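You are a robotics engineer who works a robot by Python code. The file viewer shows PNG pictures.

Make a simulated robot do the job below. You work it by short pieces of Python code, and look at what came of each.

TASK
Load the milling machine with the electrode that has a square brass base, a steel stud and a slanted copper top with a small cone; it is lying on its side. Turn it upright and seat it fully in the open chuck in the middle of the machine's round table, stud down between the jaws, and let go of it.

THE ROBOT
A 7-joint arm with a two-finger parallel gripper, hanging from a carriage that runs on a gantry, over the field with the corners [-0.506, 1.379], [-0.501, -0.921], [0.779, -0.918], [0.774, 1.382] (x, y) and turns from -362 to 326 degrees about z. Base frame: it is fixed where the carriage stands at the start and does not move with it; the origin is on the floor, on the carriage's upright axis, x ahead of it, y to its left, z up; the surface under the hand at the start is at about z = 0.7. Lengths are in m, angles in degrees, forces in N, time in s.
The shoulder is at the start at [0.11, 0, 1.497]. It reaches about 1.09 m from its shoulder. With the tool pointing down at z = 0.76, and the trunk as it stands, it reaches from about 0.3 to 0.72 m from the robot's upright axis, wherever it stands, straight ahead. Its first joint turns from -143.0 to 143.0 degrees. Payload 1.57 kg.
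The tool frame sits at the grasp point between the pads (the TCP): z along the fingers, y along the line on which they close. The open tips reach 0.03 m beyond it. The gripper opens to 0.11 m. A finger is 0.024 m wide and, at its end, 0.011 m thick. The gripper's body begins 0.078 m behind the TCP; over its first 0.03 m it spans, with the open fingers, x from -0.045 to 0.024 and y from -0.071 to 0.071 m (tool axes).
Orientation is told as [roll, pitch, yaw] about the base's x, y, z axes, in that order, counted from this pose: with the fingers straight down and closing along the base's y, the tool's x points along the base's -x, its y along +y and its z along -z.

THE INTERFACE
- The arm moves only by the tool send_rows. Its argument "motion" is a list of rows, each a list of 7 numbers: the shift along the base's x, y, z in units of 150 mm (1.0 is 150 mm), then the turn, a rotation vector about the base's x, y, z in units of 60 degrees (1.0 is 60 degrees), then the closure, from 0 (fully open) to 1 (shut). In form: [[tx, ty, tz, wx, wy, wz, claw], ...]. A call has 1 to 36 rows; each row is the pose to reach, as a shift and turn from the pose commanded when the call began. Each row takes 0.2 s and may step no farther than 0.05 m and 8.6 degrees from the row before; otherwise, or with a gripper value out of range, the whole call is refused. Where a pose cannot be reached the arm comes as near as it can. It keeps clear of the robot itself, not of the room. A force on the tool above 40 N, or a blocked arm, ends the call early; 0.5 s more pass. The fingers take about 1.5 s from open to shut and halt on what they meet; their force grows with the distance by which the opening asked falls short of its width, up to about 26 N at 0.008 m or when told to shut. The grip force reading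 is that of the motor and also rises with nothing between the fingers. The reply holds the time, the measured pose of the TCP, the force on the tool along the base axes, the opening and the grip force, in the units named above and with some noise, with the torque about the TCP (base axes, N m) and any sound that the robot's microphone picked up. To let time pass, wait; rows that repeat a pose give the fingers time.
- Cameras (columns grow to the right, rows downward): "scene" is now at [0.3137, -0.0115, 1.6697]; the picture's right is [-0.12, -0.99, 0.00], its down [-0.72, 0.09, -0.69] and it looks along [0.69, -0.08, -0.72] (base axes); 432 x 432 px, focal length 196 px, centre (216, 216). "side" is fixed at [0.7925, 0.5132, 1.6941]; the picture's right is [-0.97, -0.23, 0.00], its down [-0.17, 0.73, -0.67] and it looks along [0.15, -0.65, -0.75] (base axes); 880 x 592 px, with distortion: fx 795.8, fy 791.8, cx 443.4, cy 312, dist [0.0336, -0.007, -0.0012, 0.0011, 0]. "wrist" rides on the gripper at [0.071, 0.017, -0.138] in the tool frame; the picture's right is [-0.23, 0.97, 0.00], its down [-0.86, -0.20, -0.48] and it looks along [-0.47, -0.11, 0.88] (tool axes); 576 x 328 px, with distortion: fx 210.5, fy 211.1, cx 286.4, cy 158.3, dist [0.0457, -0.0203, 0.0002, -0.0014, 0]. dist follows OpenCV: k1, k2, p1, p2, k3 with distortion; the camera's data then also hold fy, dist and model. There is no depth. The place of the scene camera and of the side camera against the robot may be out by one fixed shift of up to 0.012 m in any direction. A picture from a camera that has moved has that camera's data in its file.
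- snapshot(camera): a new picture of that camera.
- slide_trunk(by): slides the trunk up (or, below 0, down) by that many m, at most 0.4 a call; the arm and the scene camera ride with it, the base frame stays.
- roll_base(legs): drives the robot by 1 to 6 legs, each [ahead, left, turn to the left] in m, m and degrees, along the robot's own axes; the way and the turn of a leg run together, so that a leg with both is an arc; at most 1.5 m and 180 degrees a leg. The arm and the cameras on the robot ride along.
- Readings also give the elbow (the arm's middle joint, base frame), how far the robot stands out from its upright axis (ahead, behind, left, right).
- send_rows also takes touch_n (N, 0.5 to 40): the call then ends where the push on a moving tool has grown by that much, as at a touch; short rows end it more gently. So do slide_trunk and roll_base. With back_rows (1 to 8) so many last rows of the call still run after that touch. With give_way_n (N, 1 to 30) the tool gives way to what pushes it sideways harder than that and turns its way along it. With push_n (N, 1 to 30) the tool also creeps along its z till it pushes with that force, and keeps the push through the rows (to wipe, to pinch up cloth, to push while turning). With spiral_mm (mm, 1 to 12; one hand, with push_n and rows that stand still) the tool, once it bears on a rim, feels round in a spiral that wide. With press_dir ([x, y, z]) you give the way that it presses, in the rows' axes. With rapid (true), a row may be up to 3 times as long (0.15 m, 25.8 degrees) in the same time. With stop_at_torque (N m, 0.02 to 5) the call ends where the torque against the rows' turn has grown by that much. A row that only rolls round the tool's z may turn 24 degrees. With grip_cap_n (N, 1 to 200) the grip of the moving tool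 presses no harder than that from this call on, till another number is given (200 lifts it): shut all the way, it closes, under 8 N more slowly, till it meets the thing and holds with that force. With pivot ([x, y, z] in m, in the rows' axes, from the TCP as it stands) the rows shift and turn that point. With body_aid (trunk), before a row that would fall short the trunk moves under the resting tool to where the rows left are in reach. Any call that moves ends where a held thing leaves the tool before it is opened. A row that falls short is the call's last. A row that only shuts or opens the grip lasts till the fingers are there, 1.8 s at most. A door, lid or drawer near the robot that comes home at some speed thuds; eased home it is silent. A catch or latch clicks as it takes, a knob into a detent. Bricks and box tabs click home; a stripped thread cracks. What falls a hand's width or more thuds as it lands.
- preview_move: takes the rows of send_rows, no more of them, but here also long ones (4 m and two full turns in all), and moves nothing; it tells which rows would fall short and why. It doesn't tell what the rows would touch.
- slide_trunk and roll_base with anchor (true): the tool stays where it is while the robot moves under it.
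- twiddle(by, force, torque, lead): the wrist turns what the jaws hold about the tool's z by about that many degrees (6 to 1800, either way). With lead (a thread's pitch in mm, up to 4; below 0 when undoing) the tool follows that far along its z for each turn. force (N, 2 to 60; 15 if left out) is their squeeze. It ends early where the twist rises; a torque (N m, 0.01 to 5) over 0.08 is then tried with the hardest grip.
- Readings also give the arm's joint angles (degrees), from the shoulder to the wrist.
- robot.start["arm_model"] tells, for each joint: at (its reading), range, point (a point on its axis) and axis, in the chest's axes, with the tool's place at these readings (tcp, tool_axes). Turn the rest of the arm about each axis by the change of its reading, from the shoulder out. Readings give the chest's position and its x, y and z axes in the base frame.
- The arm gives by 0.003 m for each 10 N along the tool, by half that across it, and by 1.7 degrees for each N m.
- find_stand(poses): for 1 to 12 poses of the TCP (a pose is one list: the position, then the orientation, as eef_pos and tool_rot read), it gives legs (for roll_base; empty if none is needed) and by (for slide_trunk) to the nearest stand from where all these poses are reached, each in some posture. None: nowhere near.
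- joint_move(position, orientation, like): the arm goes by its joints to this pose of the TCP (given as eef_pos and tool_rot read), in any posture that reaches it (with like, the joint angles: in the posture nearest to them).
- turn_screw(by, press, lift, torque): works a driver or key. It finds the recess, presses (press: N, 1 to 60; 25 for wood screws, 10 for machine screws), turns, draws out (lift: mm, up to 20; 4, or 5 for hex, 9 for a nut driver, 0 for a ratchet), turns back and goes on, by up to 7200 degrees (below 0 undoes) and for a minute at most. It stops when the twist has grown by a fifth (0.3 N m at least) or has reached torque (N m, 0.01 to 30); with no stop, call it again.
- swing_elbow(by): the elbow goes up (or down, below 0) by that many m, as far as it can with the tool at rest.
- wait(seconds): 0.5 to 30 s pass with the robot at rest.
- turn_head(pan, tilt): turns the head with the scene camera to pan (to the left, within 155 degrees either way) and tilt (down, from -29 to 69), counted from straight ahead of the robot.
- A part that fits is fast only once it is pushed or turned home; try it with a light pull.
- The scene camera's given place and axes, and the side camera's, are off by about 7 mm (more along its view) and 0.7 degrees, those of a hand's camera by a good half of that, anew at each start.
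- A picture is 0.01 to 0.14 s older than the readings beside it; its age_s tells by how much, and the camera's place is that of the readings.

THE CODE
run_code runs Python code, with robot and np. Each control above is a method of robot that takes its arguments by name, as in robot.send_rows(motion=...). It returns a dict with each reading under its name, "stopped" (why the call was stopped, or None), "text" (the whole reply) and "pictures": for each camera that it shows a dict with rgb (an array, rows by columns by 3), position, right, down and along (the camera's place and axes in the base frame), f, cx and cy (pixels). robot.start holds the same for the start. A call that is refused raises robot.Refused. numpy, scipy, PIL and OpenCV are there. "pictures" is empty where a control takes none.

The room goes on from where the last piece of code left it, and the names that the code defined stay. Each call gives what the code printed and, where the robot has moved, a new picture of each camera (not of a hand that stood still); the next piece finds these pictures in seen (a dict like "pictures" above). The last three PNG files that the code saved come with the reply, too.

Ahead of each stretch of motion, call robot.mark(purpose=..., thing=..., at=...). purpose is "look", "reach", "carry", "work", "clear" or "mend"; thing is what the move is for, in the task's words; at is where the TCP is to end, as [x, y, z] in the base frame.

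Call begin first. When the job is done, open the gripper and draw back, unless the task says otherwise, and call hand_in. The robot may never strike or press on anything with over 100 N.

Request:
begin()

```text
The code runs in /workdir/runs/start0.
time_s: 0.0
eef_pos: [0.7271, 0.2993, 1.213]
tool_rot: [0.1, 0.0, 0.1]
force: [0.5, 0.4, 0.6]
ft_torque: [-0.03, -0.01, 0.02]
opening: 0.11
gripper_force: 0.1
joint angles: [-23.6, 36.2, -1.5, 0.8, 1.1, -37.2, 26.8]
elbow: [0.5348, 0.2029, 1.4698]
trunk travel left (down, up): [-0.35, 0.245]
robot x, y, heading: [-0.0004, -0.0007, 0.1]
stands out: [0.794, 0.14, 0.371, 0.102]
chest position: [-0.001, -0.0001, 1.412]
chest axes: [[1.0, 0.0, 0.0], [0.0, 1.0, 0.0], [0.0, 0.0, 1.0]]
head pan, tilt: [-7.0, 46.2]
at 0 s; pictures: scene, wrist, side
```

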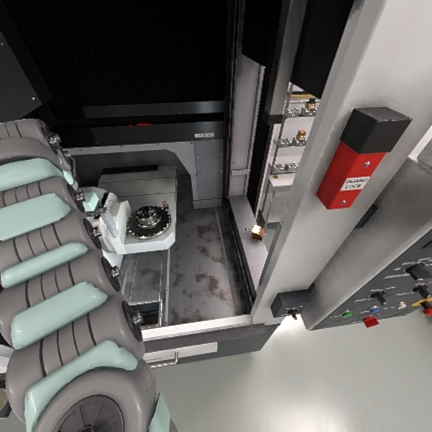

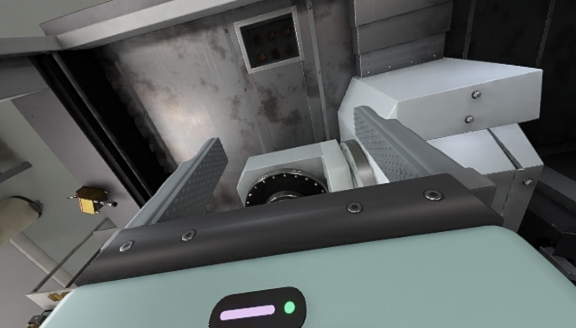

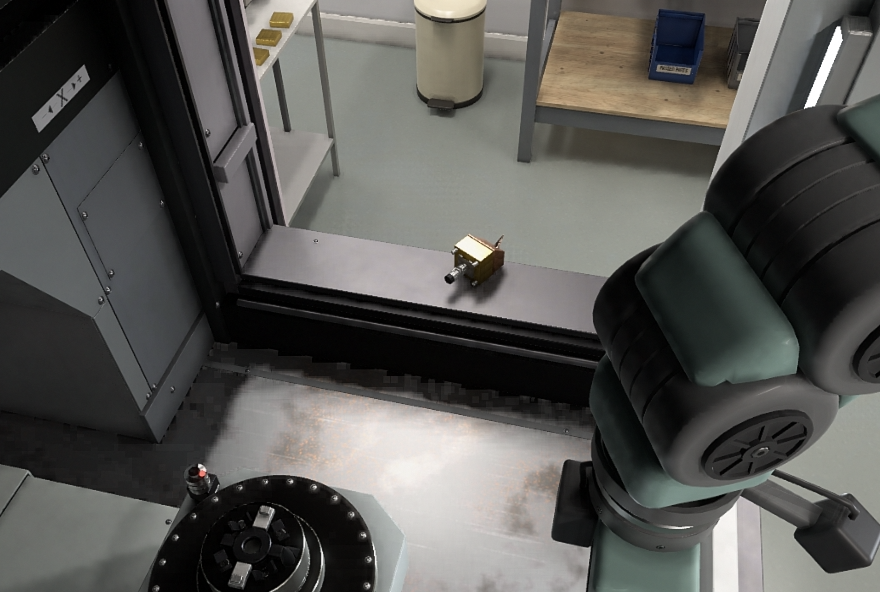

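```python
import numpy as np, cv2
from PIL import Image
S=robot.start
print({k:v for k,v in S.items() if k not in('pictures','text')})
for k,p in S['pictures'].items():
    print(k,{a:b for a,b in p.items() if a!='rgb'})
def crop(p,x0,y0,x1,y1,s,name):
    im=Image.fromarray(p['rgb'] if isinstance(p,dict) else p).crop((x0,y0,x1,y1)).resize((int((x1-x0)*s),int((y1-y0)*s)),Image.BICUBIC)
    im.save(name)
P=S['pictures']
crop(P['side'],420,210,540,310,8,'a.png')
crop(P['side'],130,440,410,592,4,'b.png')
crop(P['scene'],60,60,360,360,3.5,'c.png')
```

```text
{'stopped': None, 'time_s': 0.0, 'eef_pos': [0.7271, 0.2993, 1.213], 'tool_rot': [0.1, 0.0, 0.1], 'force': [0.5, 0.4, 0.6], 'ft_torque': [-0.03, -0.01, 0.02], 'opening': 0.11, 'gripper_force': 0.1, 'joint angles': [-23.6, 36.2, -1.5, 0.8, 1.1, -37.2, 26.8], 'elbow': [0.5348, 0.2029, 1.4698], 'trunk travel left (down, up)': [-0.35, 0.245], 'robot x, y, heading': [-0.0004, -0.0007, 0.1], 'stands out': [0.794, 0.14, 0.371, 0.102], 'chest position': [-0.001, -0.0001, 1.412], 'chest axes': [[1.0, 0.0, 0.0], [0.0, 1.0, 0.0], [0.0, 0.0, 1.0]], 'head pan, tilt': [-7.0, 46.2], 'arm_model': {'at': [-23.59, 36.2, -1.5, 0.76, 1.1, -37.2, 26.84], 'range': [[-141.0, 141.0], [-24.0, 37.0], [-36.0, 36.0], [-17.0, 37.0], [-164.0, 164.0], [-39.0, 39.0], [-172.0, 172.0]], 'point': [[0.11, 0.0, 0.085], [0.2022, 0.0402, -0.0723], [0.3146, 0.0912, -0.0307], [0.5337, 0.2017, 0.0572], [0.5877, 0.229, 0.0812], [0.7279, 0.3, 0.0336], [0.7278, 0.3, -0.0264]], 'axis': [[0.0, 0.0, -1.0], [1.2005, -2.7493, 0.0], [0.5846, 0.2553, -1.8955], [1.7799, -3.5815, 0.0666], [0.8298, 0.4192, 0.3683], [1.3541, -2.677, -0.0035], [-0.0004, 0.0011, -1.0]], 'slides': [False, False, False, False, False, False, False], 'tcp': [0.7278, 0.3002, -0.1994], 'tool_axes':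 [[-1.0, 0.0001, 0.0004], [0.0001, 1.0, 0.0011], [-0.0004, 0.0011, -1.0]]}}
scene {'position': array([ 0.3137, -0.0115,  1.6697]), 'right': array([-0.1214, -0.9926,  0.    ]), 'down': array([-0.7159,  0.0876, -0.6927]), 'along': array([ 0.6875, -0.0841, -0.7213]), 'f': 196.3, 'cx': 216.0, 'cy': 216.0, 'age_s': 0.116}
wrist {'position': array([0.6572, 0.3153, 1.3515]), 'right': array([0.2273, 0.9738, 0.0012]), 'down': array([ 0.855 , -0.2001,  0.4785]), 'along': array([ 0.4661, -0.1077, -0.8781]), 'f': 210.5, 'cx': 286.4, 'cy': 158.3, 'fy': 211.1, 'dist': array([ 0.0457, -0.0203,  0.0002, -0.0014,  0.    ]), 'model': 'radial', 'age_s': 0.12}
side {'position': array([0.7925, 0.5132, 1.6941]), 'right': array([-0.9727, -0.232 ,  0.    ]), 'down': array([-0.1732,  0.7263, -0.6652]), 'along': array([ 0.1543, -0.6471, -0.7466]), 'f': 795.8, 'cx': 443.4, 'cy': 312.0, 'fy': 791.8, 'dist': array([ 0.0336, -0.007 , -0.0012,  0.0011,  0.    ]), 'model': 'radial', 'age_s': 0.107}
at 0 s; pictures: a.png, b.png, c.png
```

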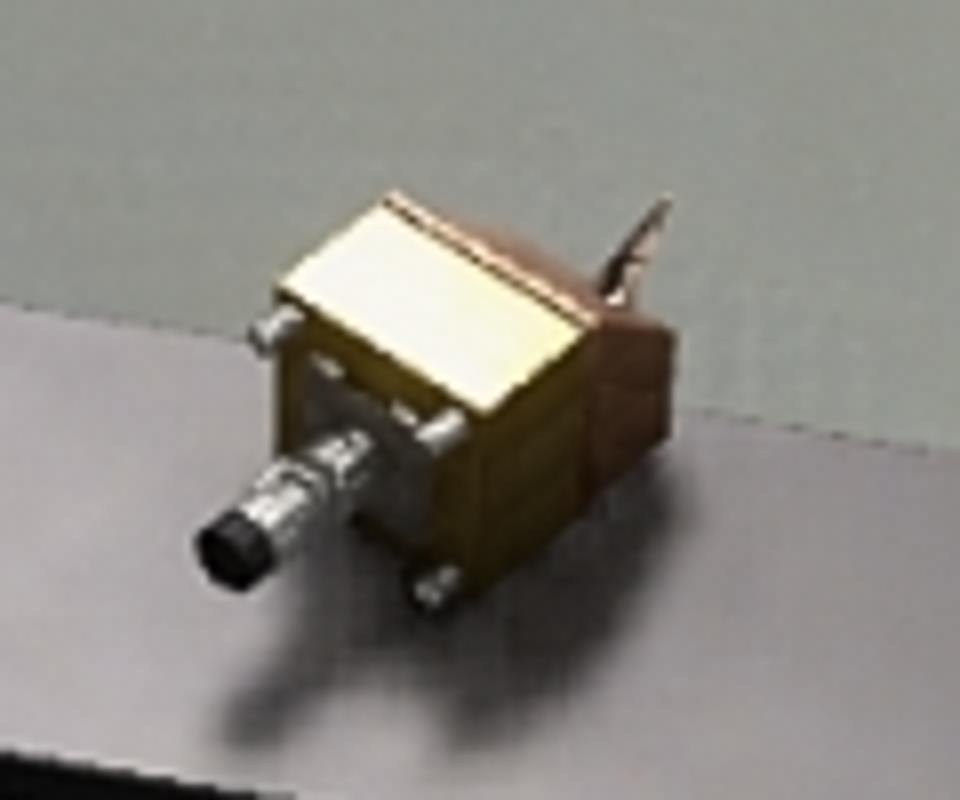

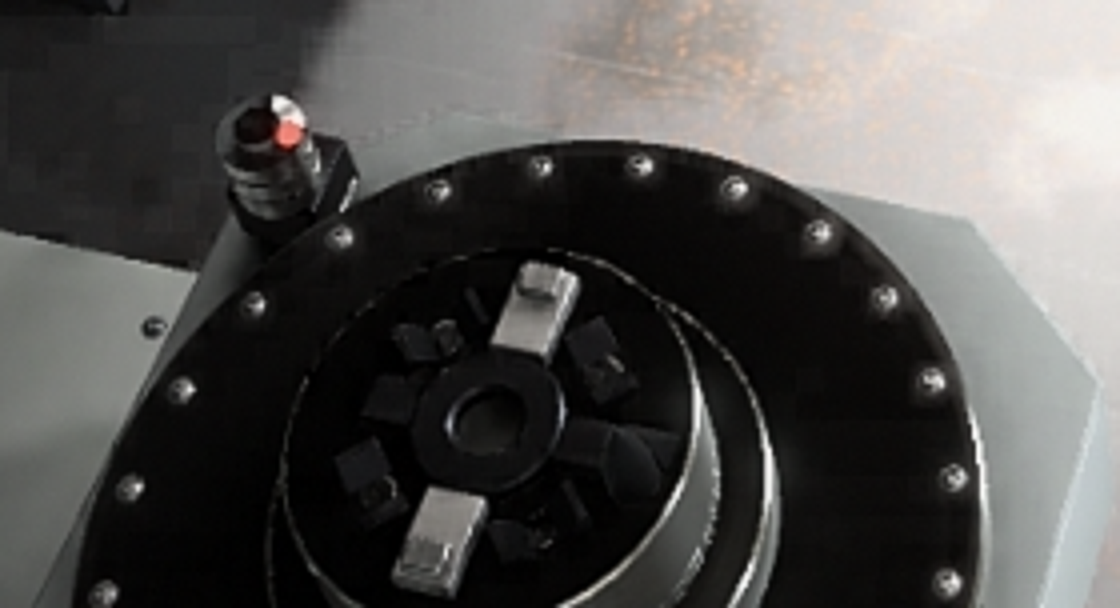

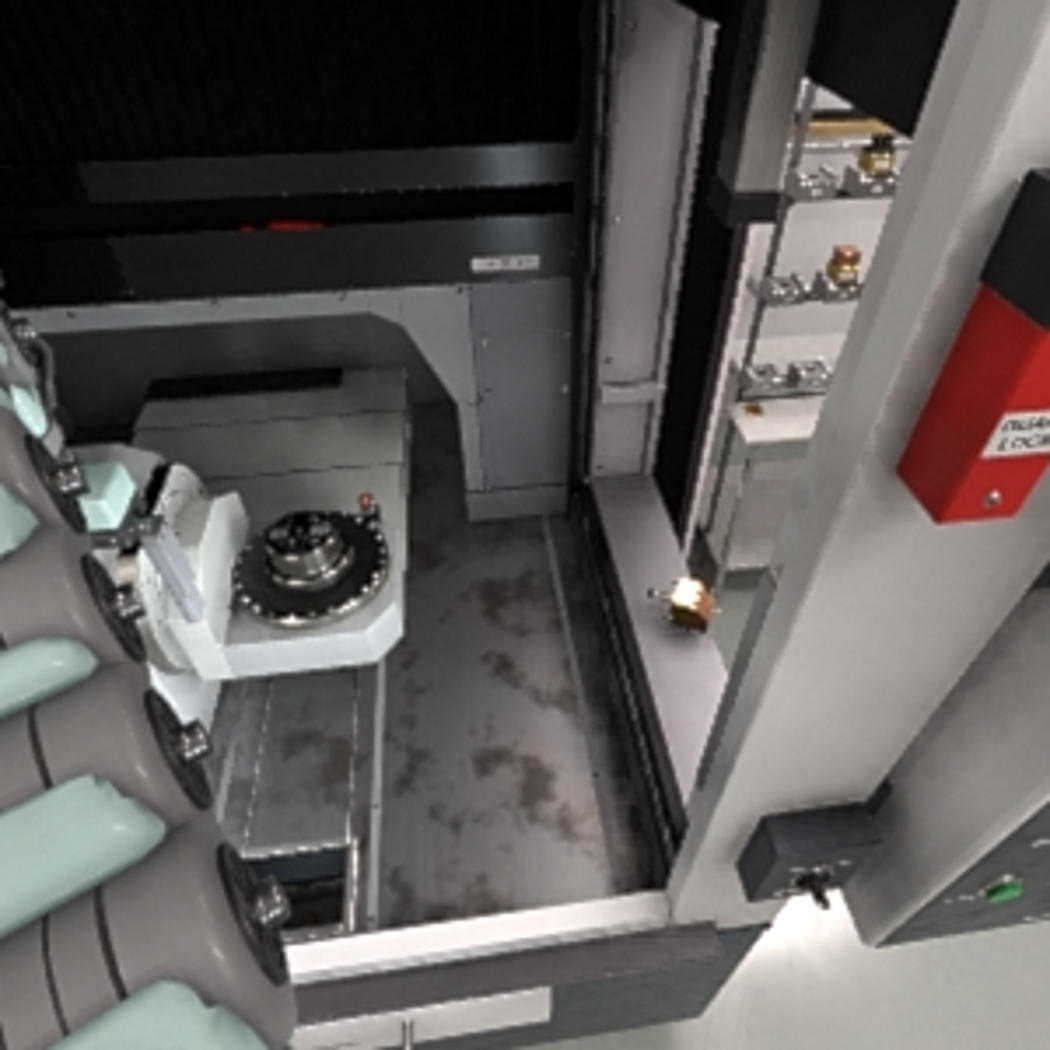

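```python
from scipy.spatial.transform import Rotation as Rot
from scipy.optimize import least_squares
def K(p): return np.array([[p['f'],0,p['cx']],[0,p.get('fy',p['f']),p['cy']],[0,0,1.]])
def D(p): return np.array(p.get('dist',np.zeros(5)),float)
def RC(p):
    M=np.array([p['right'],p['down'],p['along']],float).T
    u,s,vt=np.linalg.svd(M); return u@vt
def ray(p,u,v):
    x=cv2.undistortPointsIter(np.array([[[u,v]]],float),K(p),D(p),None,None,(3,50,1e-9))[0,0] if hasattr(cv2,'undistortPointsIter') else cv2.undistortPoints(np.array([[[u,v]]],float),K(p),D(p))[0,0]
    d=RC(p)@np.array([x[0],x[1],1]); return np.array(p['position'],float),d/np.linalg.norm(d)
def proj(p,X):
    X=np.atleast_2d(np.array(X,float)); c=(X-p['position'])@RC(p)
    return cv2.projectPoints(c,np.zeros(3),np.zeros(3),K(p),D(p))[0][:,0]
def tri(obs):
    A=np.zeros((3,3));b=np.zeros(3)
    rs=[ray(*o) for o in obs]
    for o,d in rs:
        M=np.eye(3)-np.outer(d,d);A+=M;b+=M@o
    X=np.linalg.solve(A,b)
    return X.round(4),[round(float(np.linalg.norm(np.cross(X-o,d))),4) for o,d in rs]
def onz(p,u,v,z):
    o,d=ray(p,u,v); return (o+d*(z-o[2])/d[2]).round(4)
crop(P['scene'],235,215,280,255,20,'a.png')
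crop(P['wrist'],55,170,125,230,14,'b.png')
crop(P['scene'],115,190,185,250,14,'c.png')
```

```text
at 0 s; pictures: a.png, b.png, c.png
```

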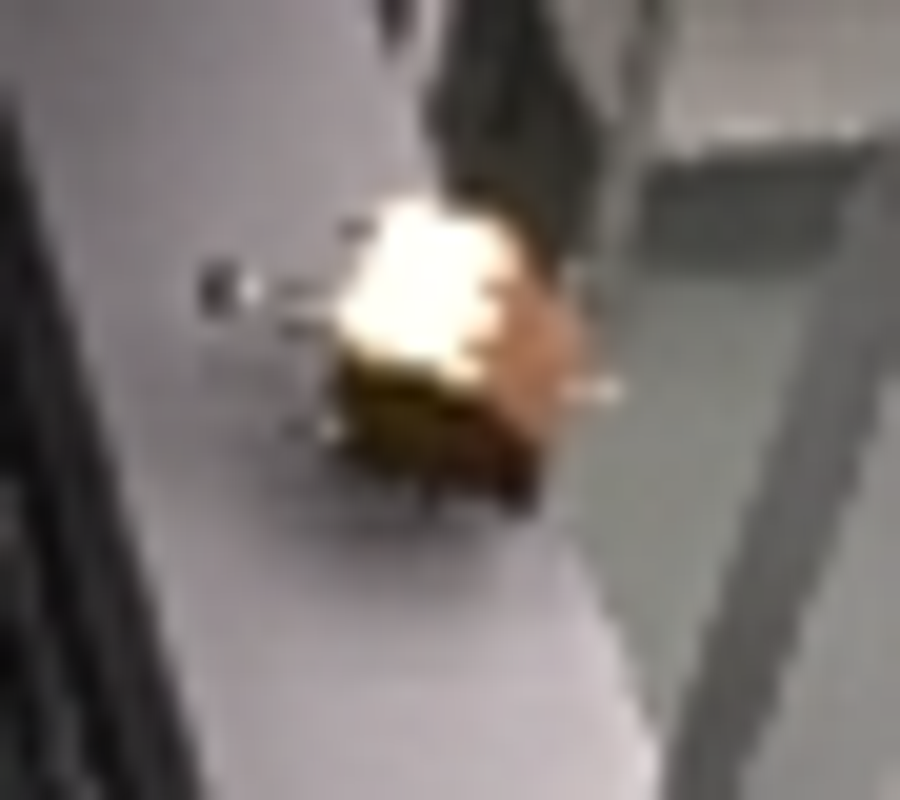

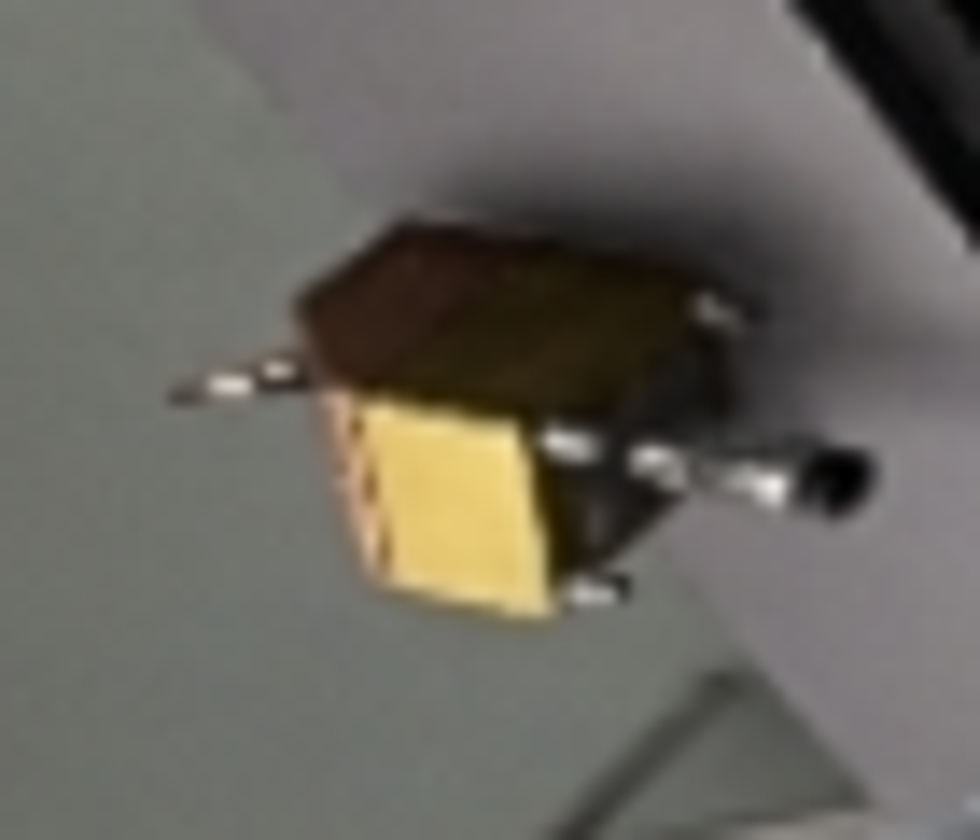

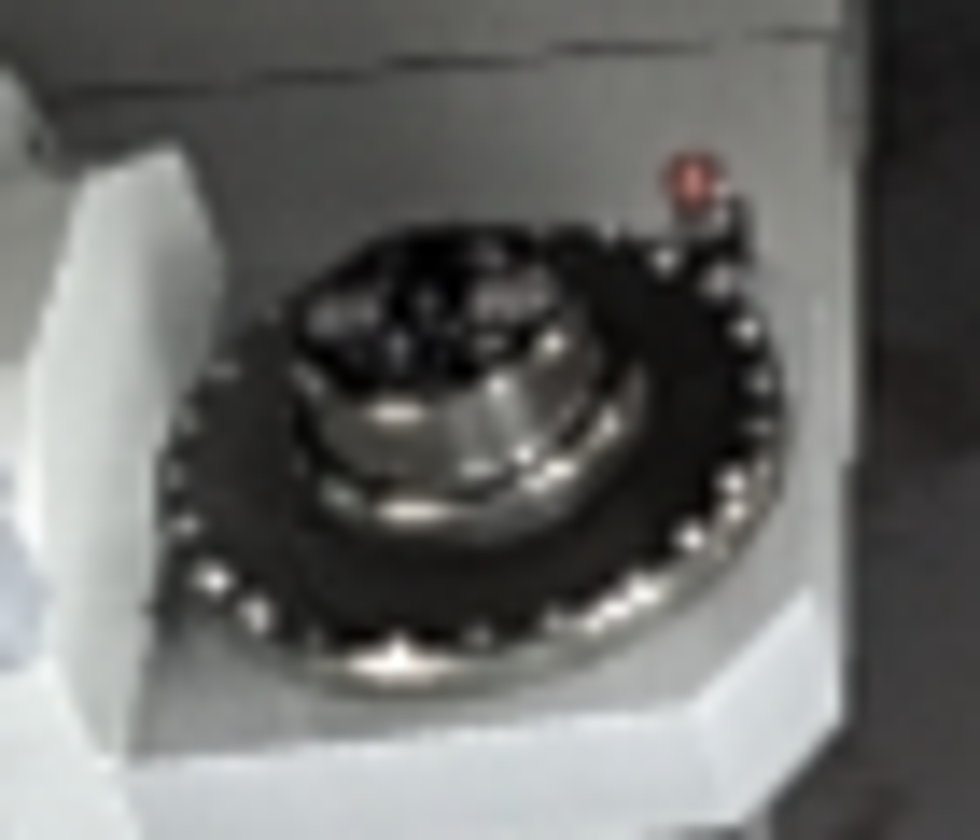

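```python
sd=lambda X,Y:(P['side'],420+X/8,210+Y/8)
sc=lambda X,Y:(P['scene'],235+X/20,215+Y/20)
wr=lambda X,Y:(P['wrist'],55+X/14,170+Y/14)
print('stud end',tri([sd(232,553),sc(215,287),wr(835,482)]))
print('cone tip',tri([sd(668,198),sc(622,388),wr(170,398)]))
print('top corner stud side near(-x)',tri([sd(483,412),sc(335,345),wr(520,425)]))
print('top corner stud side far',tri([sd(277,287),sc(390,200),wr(553,615)]))
print('top corner cu side near',tri([sd(587,328),wr(362,403)]))
print('top corner cu side far',tri([sd(383,203),wr(392,587)]))
print('cu apex near',tri([sd(675,332),wr(295,305)]))
print('cu bottom near',tri([sd(670,435),wr(405,222)]))
print('chuck',tri([(P['side'],130+487/4,440+420/4),(P['scene'],115+425/14,190+300/14)]))
print('probe',tri([(P['side'],130+288/4,440+133/4),(P['scene'],115+692/14,190+183/14)]))
for k in range(3):
    print(onz(P['side'],*[(242,274),(273,225),(604,277)][k],0.95))
```

```text
stud end (array([ 0.9571, -0.2539,  0.8744]), [0.012, 0.0055, 0.0116])
cone tip (array([ 0.8969, -0.3418,  0.8935]), [0.0114, 0.0049, 0.0105])
top corner stud side near(-x) (array([ 0.9156, -0.2727,  0.8996]), [0.0131, 0.0061, 0.0116])
top corner stud side far (array([ 0.9597, -0.298 ,  0.8991]), [0.0114, 0.005, 0.0117])
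top corner cu side near (array([ 0.9215, -0.368 ,  0.8435]), [0.003, 0.003])
top corner cu side far (array([ 0.9666, -0.3926,  0.8451]), [0.0036, 0.0036])
cu apex near (array([ 0.9079, -0.3972,  0.8185]), [0.0034, 0.0034])
cu bottom near (array([ 0.9077, -0.3994,  0.7876]), [0.0033, 0.0033])
chuck (array([1.0331, 0.2419, 1.0012]), [0.0089, 0.0089])
probe (array([1.1281, 0.1639, 0.9617]), [0.0089, 0.0089])
[ 1.2176 -0.1355  0.95  ]
[ 1.2136 -0.2346  0.95  ]
[ 0.7573 -0.2397  0.95  ]
at 0 s; pictures: none, as the robot has not moved
```

```python
def gam(rgb,g=0.55): return (255*(rgb/255.)**g).astype(np.uint8)
crop(gam(P['scene']['rgb'],0.6),0,0,432,432,2.5,'a.png')
crop(gam(P['side']['rgb'],0.6),0,0,880,592,1.5,'b.png')
crop(gam(P['wrist']['rgb'],0.6),0,0,576,328,2.2,'c.png')
print(S['text'])
```

```text
time_s: 0.0
eef_pos: [0.7271, 0.2993, 1.213]
tool_rot: [0.1, 0.0, 0.1]
force: [0.5, 0.4, 0.6]
ft_torque: [-0.03, -0.01, 0.02]
opening: 0.11
gripper_force: 0.1
joint angles: [-23.6, 36.2, -1.5, 0.8, 1.1, -37.2, 26.8]
elbow: [0.5348, 0.2029, 1.4698]
trunk travel left (down, up): [-0.35, 0.245]
robot x, y, heading: [-0.0004, -0.0007, 0.1]
stands out: [0.794, 0.14, 0.371, 0.102]
chest position: [-0.001, -0.0001, 1.412]
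chest axes: [[1.0, 0.0, 0.0], [0.0, 1.0, 0.0], [0.0, 0.0, 1.0]]
head pan, tilt: [-7.0, 46.2]
at 0 s; pictures: a.png, b.png, c.png
```

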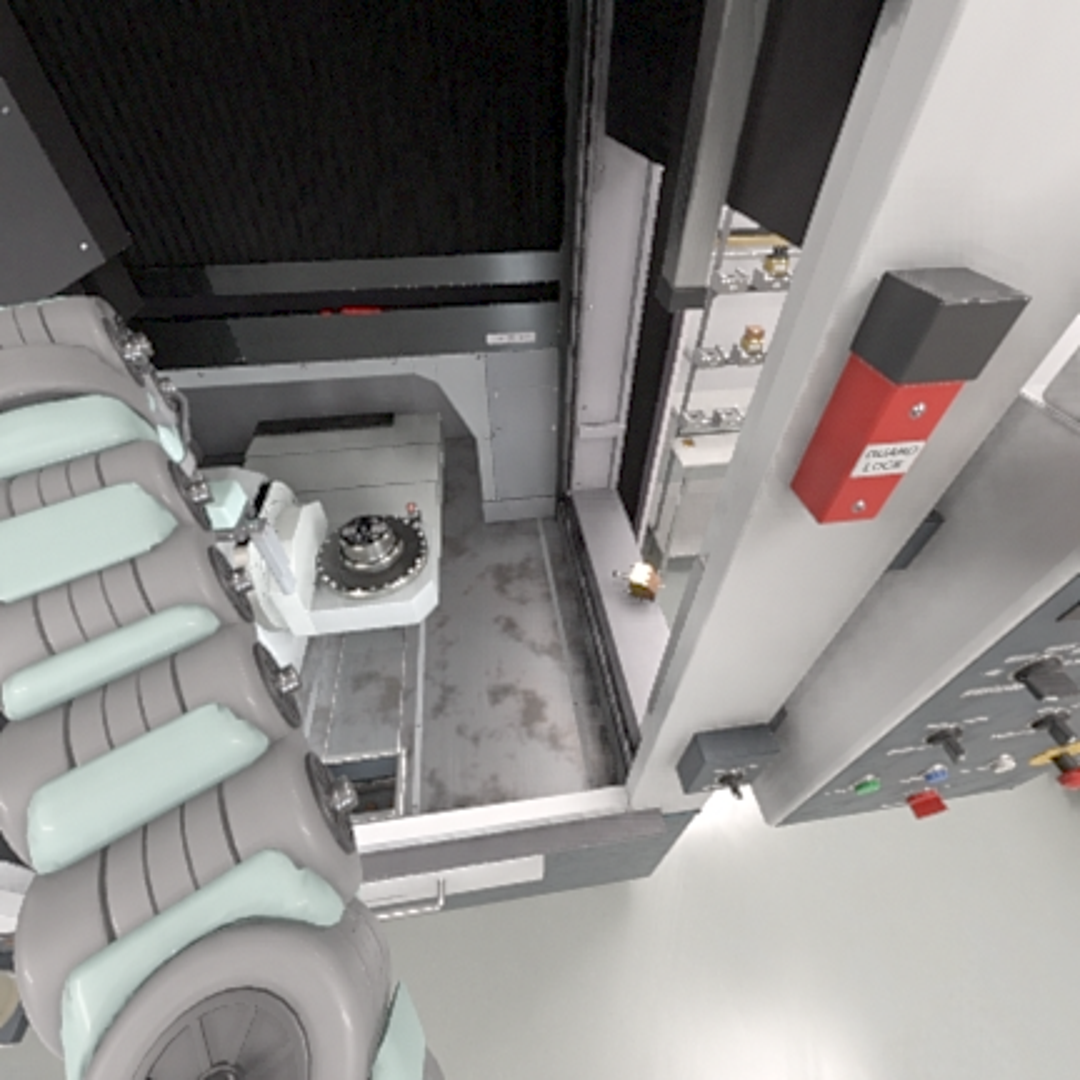

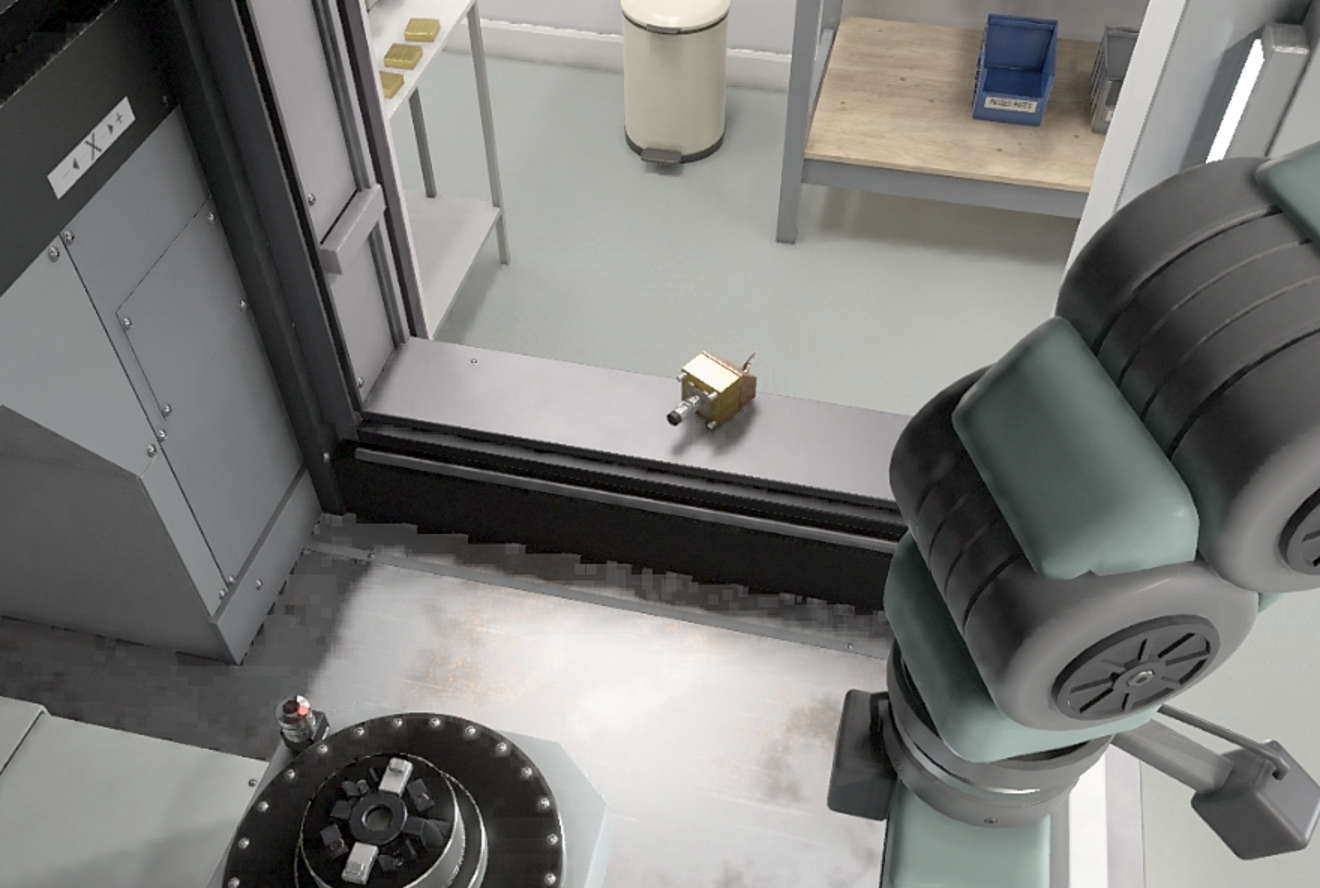

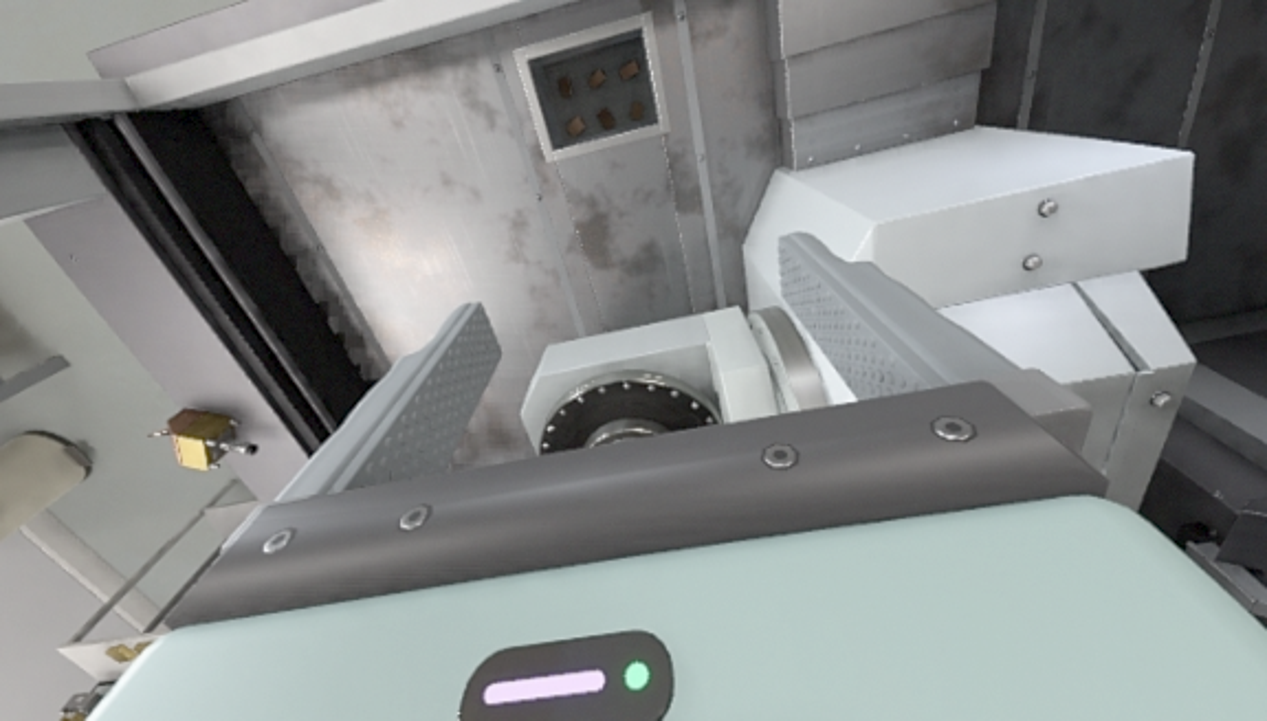

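```python
SD=lambda X,Y:(P['side'],X/1.5,Y/1.5)
SC=lambda X,Y:(P['scene'],X/2.5,Y/2.5)
WR=lambda X,Y:(P['wrist'],X/2.2,Y/2.2)
print('front sill corner',tri([SC(627,787),WR(140,108)]))
print('side sill far inner',tri([SD(365,412),SC(572,491)]))
print('side sill far outer',tri([SD(410,337),SC(618,489)]))
print('jamb block',tri([SD(322,250),SC(580,428)]))
print('label X',tri([SD(90,147),SC(511,339)]))
print('floor corner',tri([SD(235,660),SC(486,521)]))
def onplane(o,ax,val):
    a,d=ray(*o); return (a+d*(val-a[ax])/d[ax]).round(3)
print('jamb top inner',onplane(SC(607,133),0,1.28),'outer',onplane(SC(663,167),0,1.28))
for y in(-0.22,-0.25,-0.3,-0.35):
    print(y,[onplane(SC(*q),1,y) for q in[(728,205),(800,245),(665,280),(705,290)]])
print('near outer sill',onplane(WR(22,218),2,0.845),'near inner',onplane(WR(108,195),2,0.845))
print('column edge', [onplane(SC(*q),0,0.56) for q in[(627,787),(700,570),(800,245),(885,0)]])
print('column edge side', [onplane(SD(*q),1,-0.27) for q in[(1060,290),(1150,0),(1190,0)]])
print('trunnion',tri([SC(322,505),WR(790,410)]), tri([SC(298,635),WR(706,318)]), tri([SC(420,622),WR(548,345)]))
print('spindle', [onplane(SC(*q),0,x) for q in[(130,243),(108,260),(0,305)] for x in(0.9,1.1)])
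```

```text
front sill corner (array([ 0.5609, -0.1863,  0.7964]), [0.0026, 0.0026])
side sill far inner (array([ 1.2656, -0.2137,  0.851 ]), [0.0067, 0.0067])
side sill far outer (array([ 1.2685, -0.336 ,  0.8423]), [0.0064, 0.0064])
jamb block (array([ 1.2718, -0.2249,  1.0375]), [0.0085, 0.0085])
label X (array([ 1.3296, -0.0768,  1.2269]), [0.007, 0.007])
floor corner (array([1.3253, 0.0125, 0.7188]), [0.0113, 0.0113])
jamb top inner [ 1.28  -0.235  1.558] outer [ 1.28  -0.333  1.513]
-0.22 [array([ 0.763, -0.22 ,  1.571]), array([ 0.645, -0.22 ,  1.574]), array([ 0.877, -0.22 ,  1.477]), array([ 0.77 , -0.22 ,  1.504])]
-0.25 [array([ 0.828, -0.25 ,  1.557]), array([ 0.693, -0.25 ,  1.56 ]), array([ 0.958, -0.25 ,  1.449]), array([ 0.835, -0.25 ,  1.48 ])]
-0.3 [array([ 0.936, -0.3  ,  1.533]), array([ 0.772, -0.3  ,  1.537]), array([ 1.093, -0.3  ,  1.403]), array([ 0.945, -0.3  ,  1.44 ])]
-0.35 [array([ 1.043, -0.35 ,  1.509]), array([ 0.852, -0.35 ,  1.514]), array([ 1.228, -0.35 ,  1.357]), array([ 1.054, -0.35 ,  1.4  ])]
near outer sill [ 0.627 -0.337  0.845] near inner [ 0.629 -0.229  0.845]
column edge [array([ 0.56 , -0.186,  0.808]), array([ 0.56 , -0.176,  1.358]), array([ 0.56 , -0.166,  1.598]), array([ 0.56 , -0.167,  1.677])]
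column edge side [array([ 0.661, -0.27 ,  1.084]), array([ 0.663, -0.27 ,  1.321]), array([ 0.64 , -0.27 ,  1.323])]
trunnion (array([0.9049, 0.3232, 1.1146]), [0.0713, 0.0713]) (array([0.852 , 0.35  , 0.9317]), [0.0119, 0.0119]) (array([0.8952, 0.1576, 0.8538]), [0.0009, 0.0009])
spindle [array([0.9  , 0.321, 1.525]), array([1.1  , 0.434, 1.475]), array([0.9  , 0.349, 1.511]), array([1.1  , 0.472, 1.457]), array([0.9  , 0.475, 1.473]), array([1.1  , 0.641, 1.407])]
at 0 s; pictures: none, as the robot has not moved
```

```python
def snap(cam,n=6):
    ims=[]
    for i in range(n):
        r=robot.snapshot(camera=cam); p=r['pictures'][cam]; ims.append(p['rgb'].astype(float))
    q=dict(p); q['rgb']=np.mean(ims,0); return q
def u8(a,g=1.0): return np.clip(255*(np.clip(a,0,255)/255.)**g,0,255).astype(np.uint8)
def ortho(p,c,z,half,res,g=0.5,name=None):
    n=int(2*half/res); i=(np.arange(n)+.5)*res-half
    Y,X=np.meshgrid(c[1]-i,c[0]-i)   # up = +x, left = +y
    uv=proj(p,np.c_[X.ravel(),Y.ravel(),np.full(X.size,z)]).reshape(n,n,2).astype(np.float32)
    im=cv2.remap(p['rgb'].astype(np.float32),uv[...,0]-.5,uv[...,1]-.5,cv2.INTER_CUBIC)
    im=u8(im,g)
    if name: Image.fromarray(im).save(name)
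    return im
side0=snap('side',8); scene0=snap('scene',8); wrist0=snap('wrist',8)
ortho(side0,(1.033,0.242),1.0,0.07,0.00014,0.45,'a.png')
crop(u8(scene0['rgb'],0.6),220,0,360,200,5,'b.png')
crop(u8(side0['rgb'],0.45),190,490,330,592,8,'c.png')
```

```text
at 0 s; pictures: a.png, b.png, c.png
```

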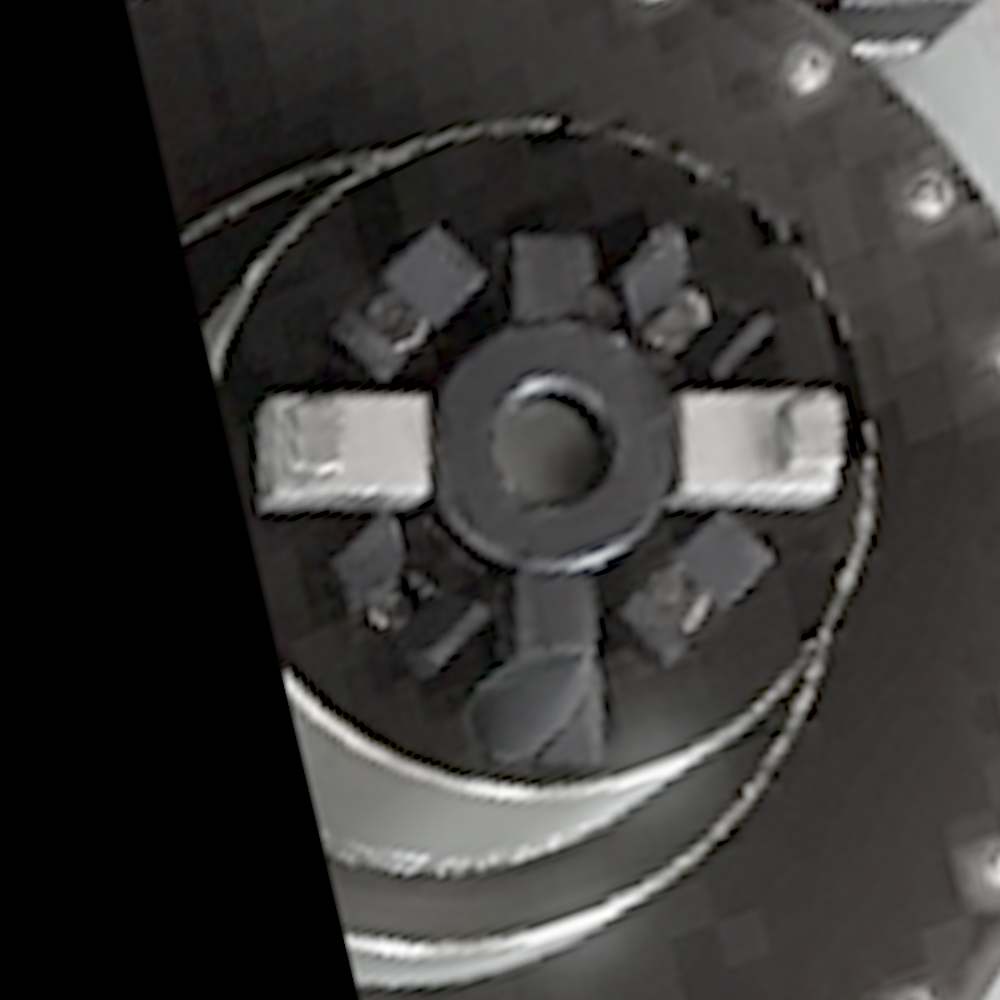

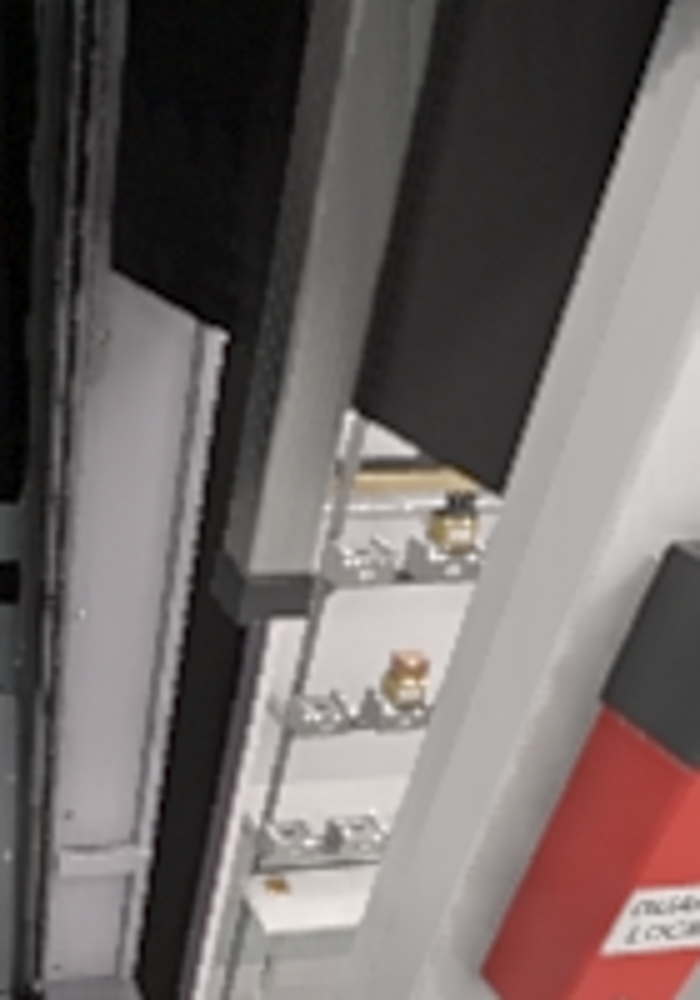

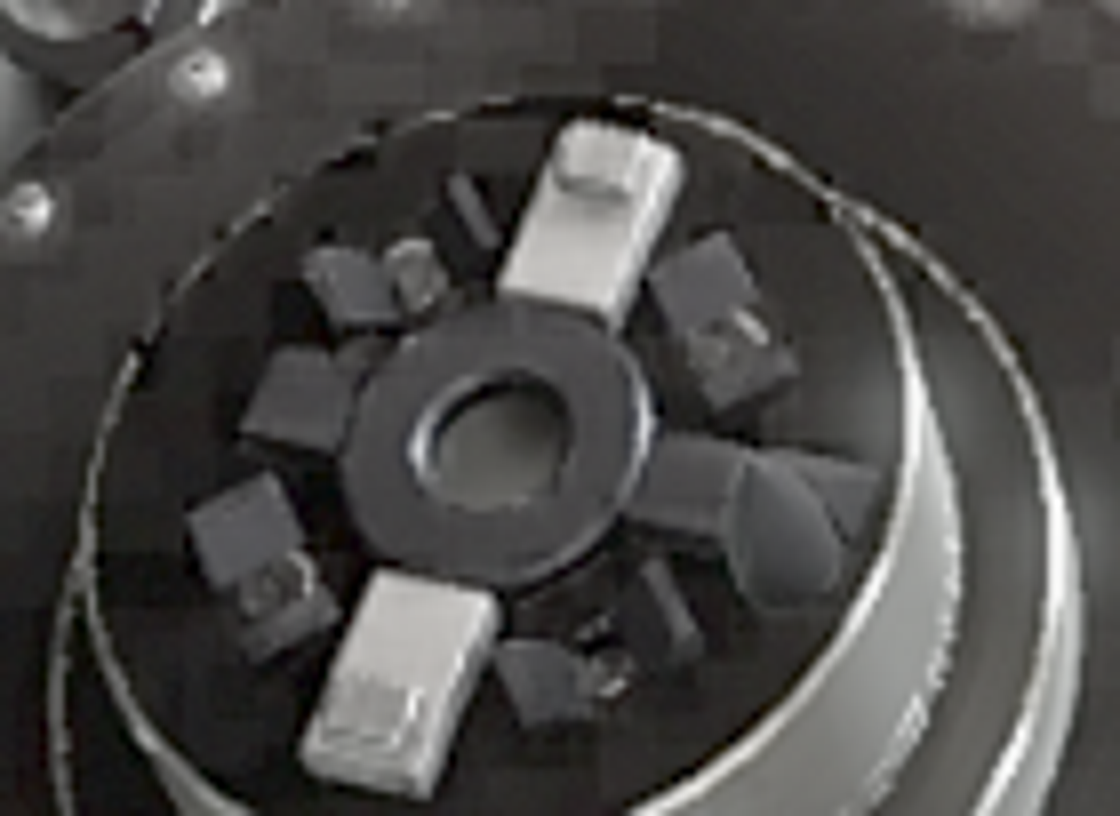

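```python
def Rv(ax,deg): return Rot.from_rotvec(np.array(ax,float)*np.radians(deg)).as_matrix()
L=0.0652
def fk(q,base=(0,0,0),dz=0.0):
    R=Rv([0,0,1],base[2]); p=np.array([base[0]-0.001,base[1],1.412+dz])+R@np.array([0.11,0,0.085])
    pts=[p.copy()]
    R=R@Rv([0,0,-1],q[0]); dn=np.array([0,0,-1.])
    def go(l):
        nonlocal p
        p=p+R@dn*l; pts.append(p.copy())
    go(0.085)
    for i in range(3): R=R@Rv([0,-1,0],q[1]); go(L)
    for i in range(2): R=R@Rv([1,0,0],-q[2]*SG3); go(L)
    for i in range(4): R=R@Rv([0,-1,0],q[3]); go(L)
    R=R@Rv([0,0,-1],q[4]); go(0.0592)
    for i in range(3): R=R@Rv([0,-1,0],q[5]); go(L if i<2 else 0.06)
    R=R@Rv([0,0,-1],q[6]); go(0.173)
    return np.array(pts),R@np.diag([-1,1,-1.])
q0=S['arm_model']['at']
for SG3 in(1,-1):
    pts,R=fk(q0); print(SG3,(pts[[3,5,9,10,13,14,15]]-[-0.001,0,1.412]).round(4),R.round(3))
print(np.array(S['arm_model']['point']),S['arm_model']['tcp'])
```

```text
1 [[ 0.2022  0.0403 -0.0723]
 [ 0.3148  0.0913 -0.0307]
 [ 0.534   0.2019  0.0572]
 [ 0.5881  0.2292  0.0812]
 [ 0.7284  0.3003  0.0336]
 [ 0.7284  0.3004 -0.0264]
 [ 0.7283  0.3006 -0.1994]] [[-1.     0.    -0.   ]
 [ 0.     1.     0.001]
 [ 0.     0.001 -1.   ]]
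-1 [[ 0.2022  0.0403 -0.0723]
 [ 0.3162  0.0882 -0.0307]
 [ 0.5463  0.1738  0.0572]
 [ 0.6031  0.1948  0.0812]
 [ 0.7492  0.2531  0.0337]
 [ 0.7485  0.2551 -0.0263]
 [ 0.7464  0.2607 -0.1992]] [[-0.995  0.099 -0.012]
 [ 0.099  0.995  0.032]
 [ 0.015  0.031 -0.999]]
[[ 0.11    0.      0.085 ]
 [ 0.2022  0.0402 -0.0723]
 [ 0.3146  0.0912 -0.0307]
 [ 0.5337  0.2017  0.0572]
 [ 0.5877  0.229   0.0812]
 [ 0.7279  0.3     0.0336]
 [ 0.7278  0.3    -0.0264]] [0.7278, 0.3002, -0.1994]
at 0 s; pictures: none, as the robot has not moved
```

```python
SG3=1
from PIL import ImageDraw
def overlay(p,items,box,s,name,g=0.6):
    im=Image.fromarray(u8(p['rgb'],g)).crop(box).resize((int((box[2]-box[0])*s),int((box[3]-box[1])*s)),Image.BICUBIC)
    d=ImageDraw.Draw(im)
    for pts,col in items:
        pts=np.atleast_2d(pts)
        uv=(proj(p,pts)-box[:2])*s
        if len(uv)==1: d.ellipse([uv[0,0]-3,uv[0,1]-3,uv[0,0]+3,uv[0,1]+3],outline=col)
        else: d.line([tuple(x) for x in uv],fill=col,width=1)
    im.save(name)
pts,R=fk(q0)
def circ(c,n,r,k=40):
    n=np.array(n,float);n/=np.linalg.norm(n);a=np.cross(n,[0.3,0.5,0.81]);a/=np.linalg.norm(a);b=np.cross(n,a)
    t=np.linspace(0,2*np.pi,k);return np.array(c)+r*(np.outer(np.cos(t),a)+np.outer(np.sin(t),b))
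it=[(pts[11:],'red')]+[(circ(c,c-side0['position'],0.07),'yellow') for c in pts[11:15]]
overlay(side0,it,(440,0,880,592),2,'a.png')
it=[(pts[4:],'red')]+[(circ(c,c-scene0['position'],0.07),'yellow') for c in pts[4:15]]
overlay(scene0,it,(0,100,216,432),3.5,'b.png')
for z in(0.895,):
  for nm,o in dict(sn=sd(483,412),sf=sd(277,287),cn=sd(587,328),cf=sd(383,203)).items(): print(nm,onz(*o,z))
  for nm,o in dict(sn=wr(520,425),sf=wr(553,615),cn=wr(362,403),cf=wr(392,587)).items(): print(nm,onz(*o,z))
print('stud',onz(*sd(232,553),0.87),onz(*wr(835,482),0.87),onz(*sc(215,287),0.87))
```

```text
sn [ 0.9289 -0.2858  0.895 ]
sf [ 0.9718 -0.3089  0.895 ]
cn [ 0.915  -0.3113  0.895 ]
cf [ 0.9578 -0.3352  0.895 ]
sn [ 0.9056 -0.2772  0.895 ]
sf [ 0.9492 -0.3018  0.895 ]
cn [ 0.8941 -0.3024  0.895 ]
cf [ 0.9355 -0.3274  0.895 ]
stud [ 0.9698 -0.2649  0.87  ] [ 0.947  -0.2582  0.87  ] [ 0.9594 -0.2494  0.87  ]
at 0 s; pictures: a.png, b.png
```

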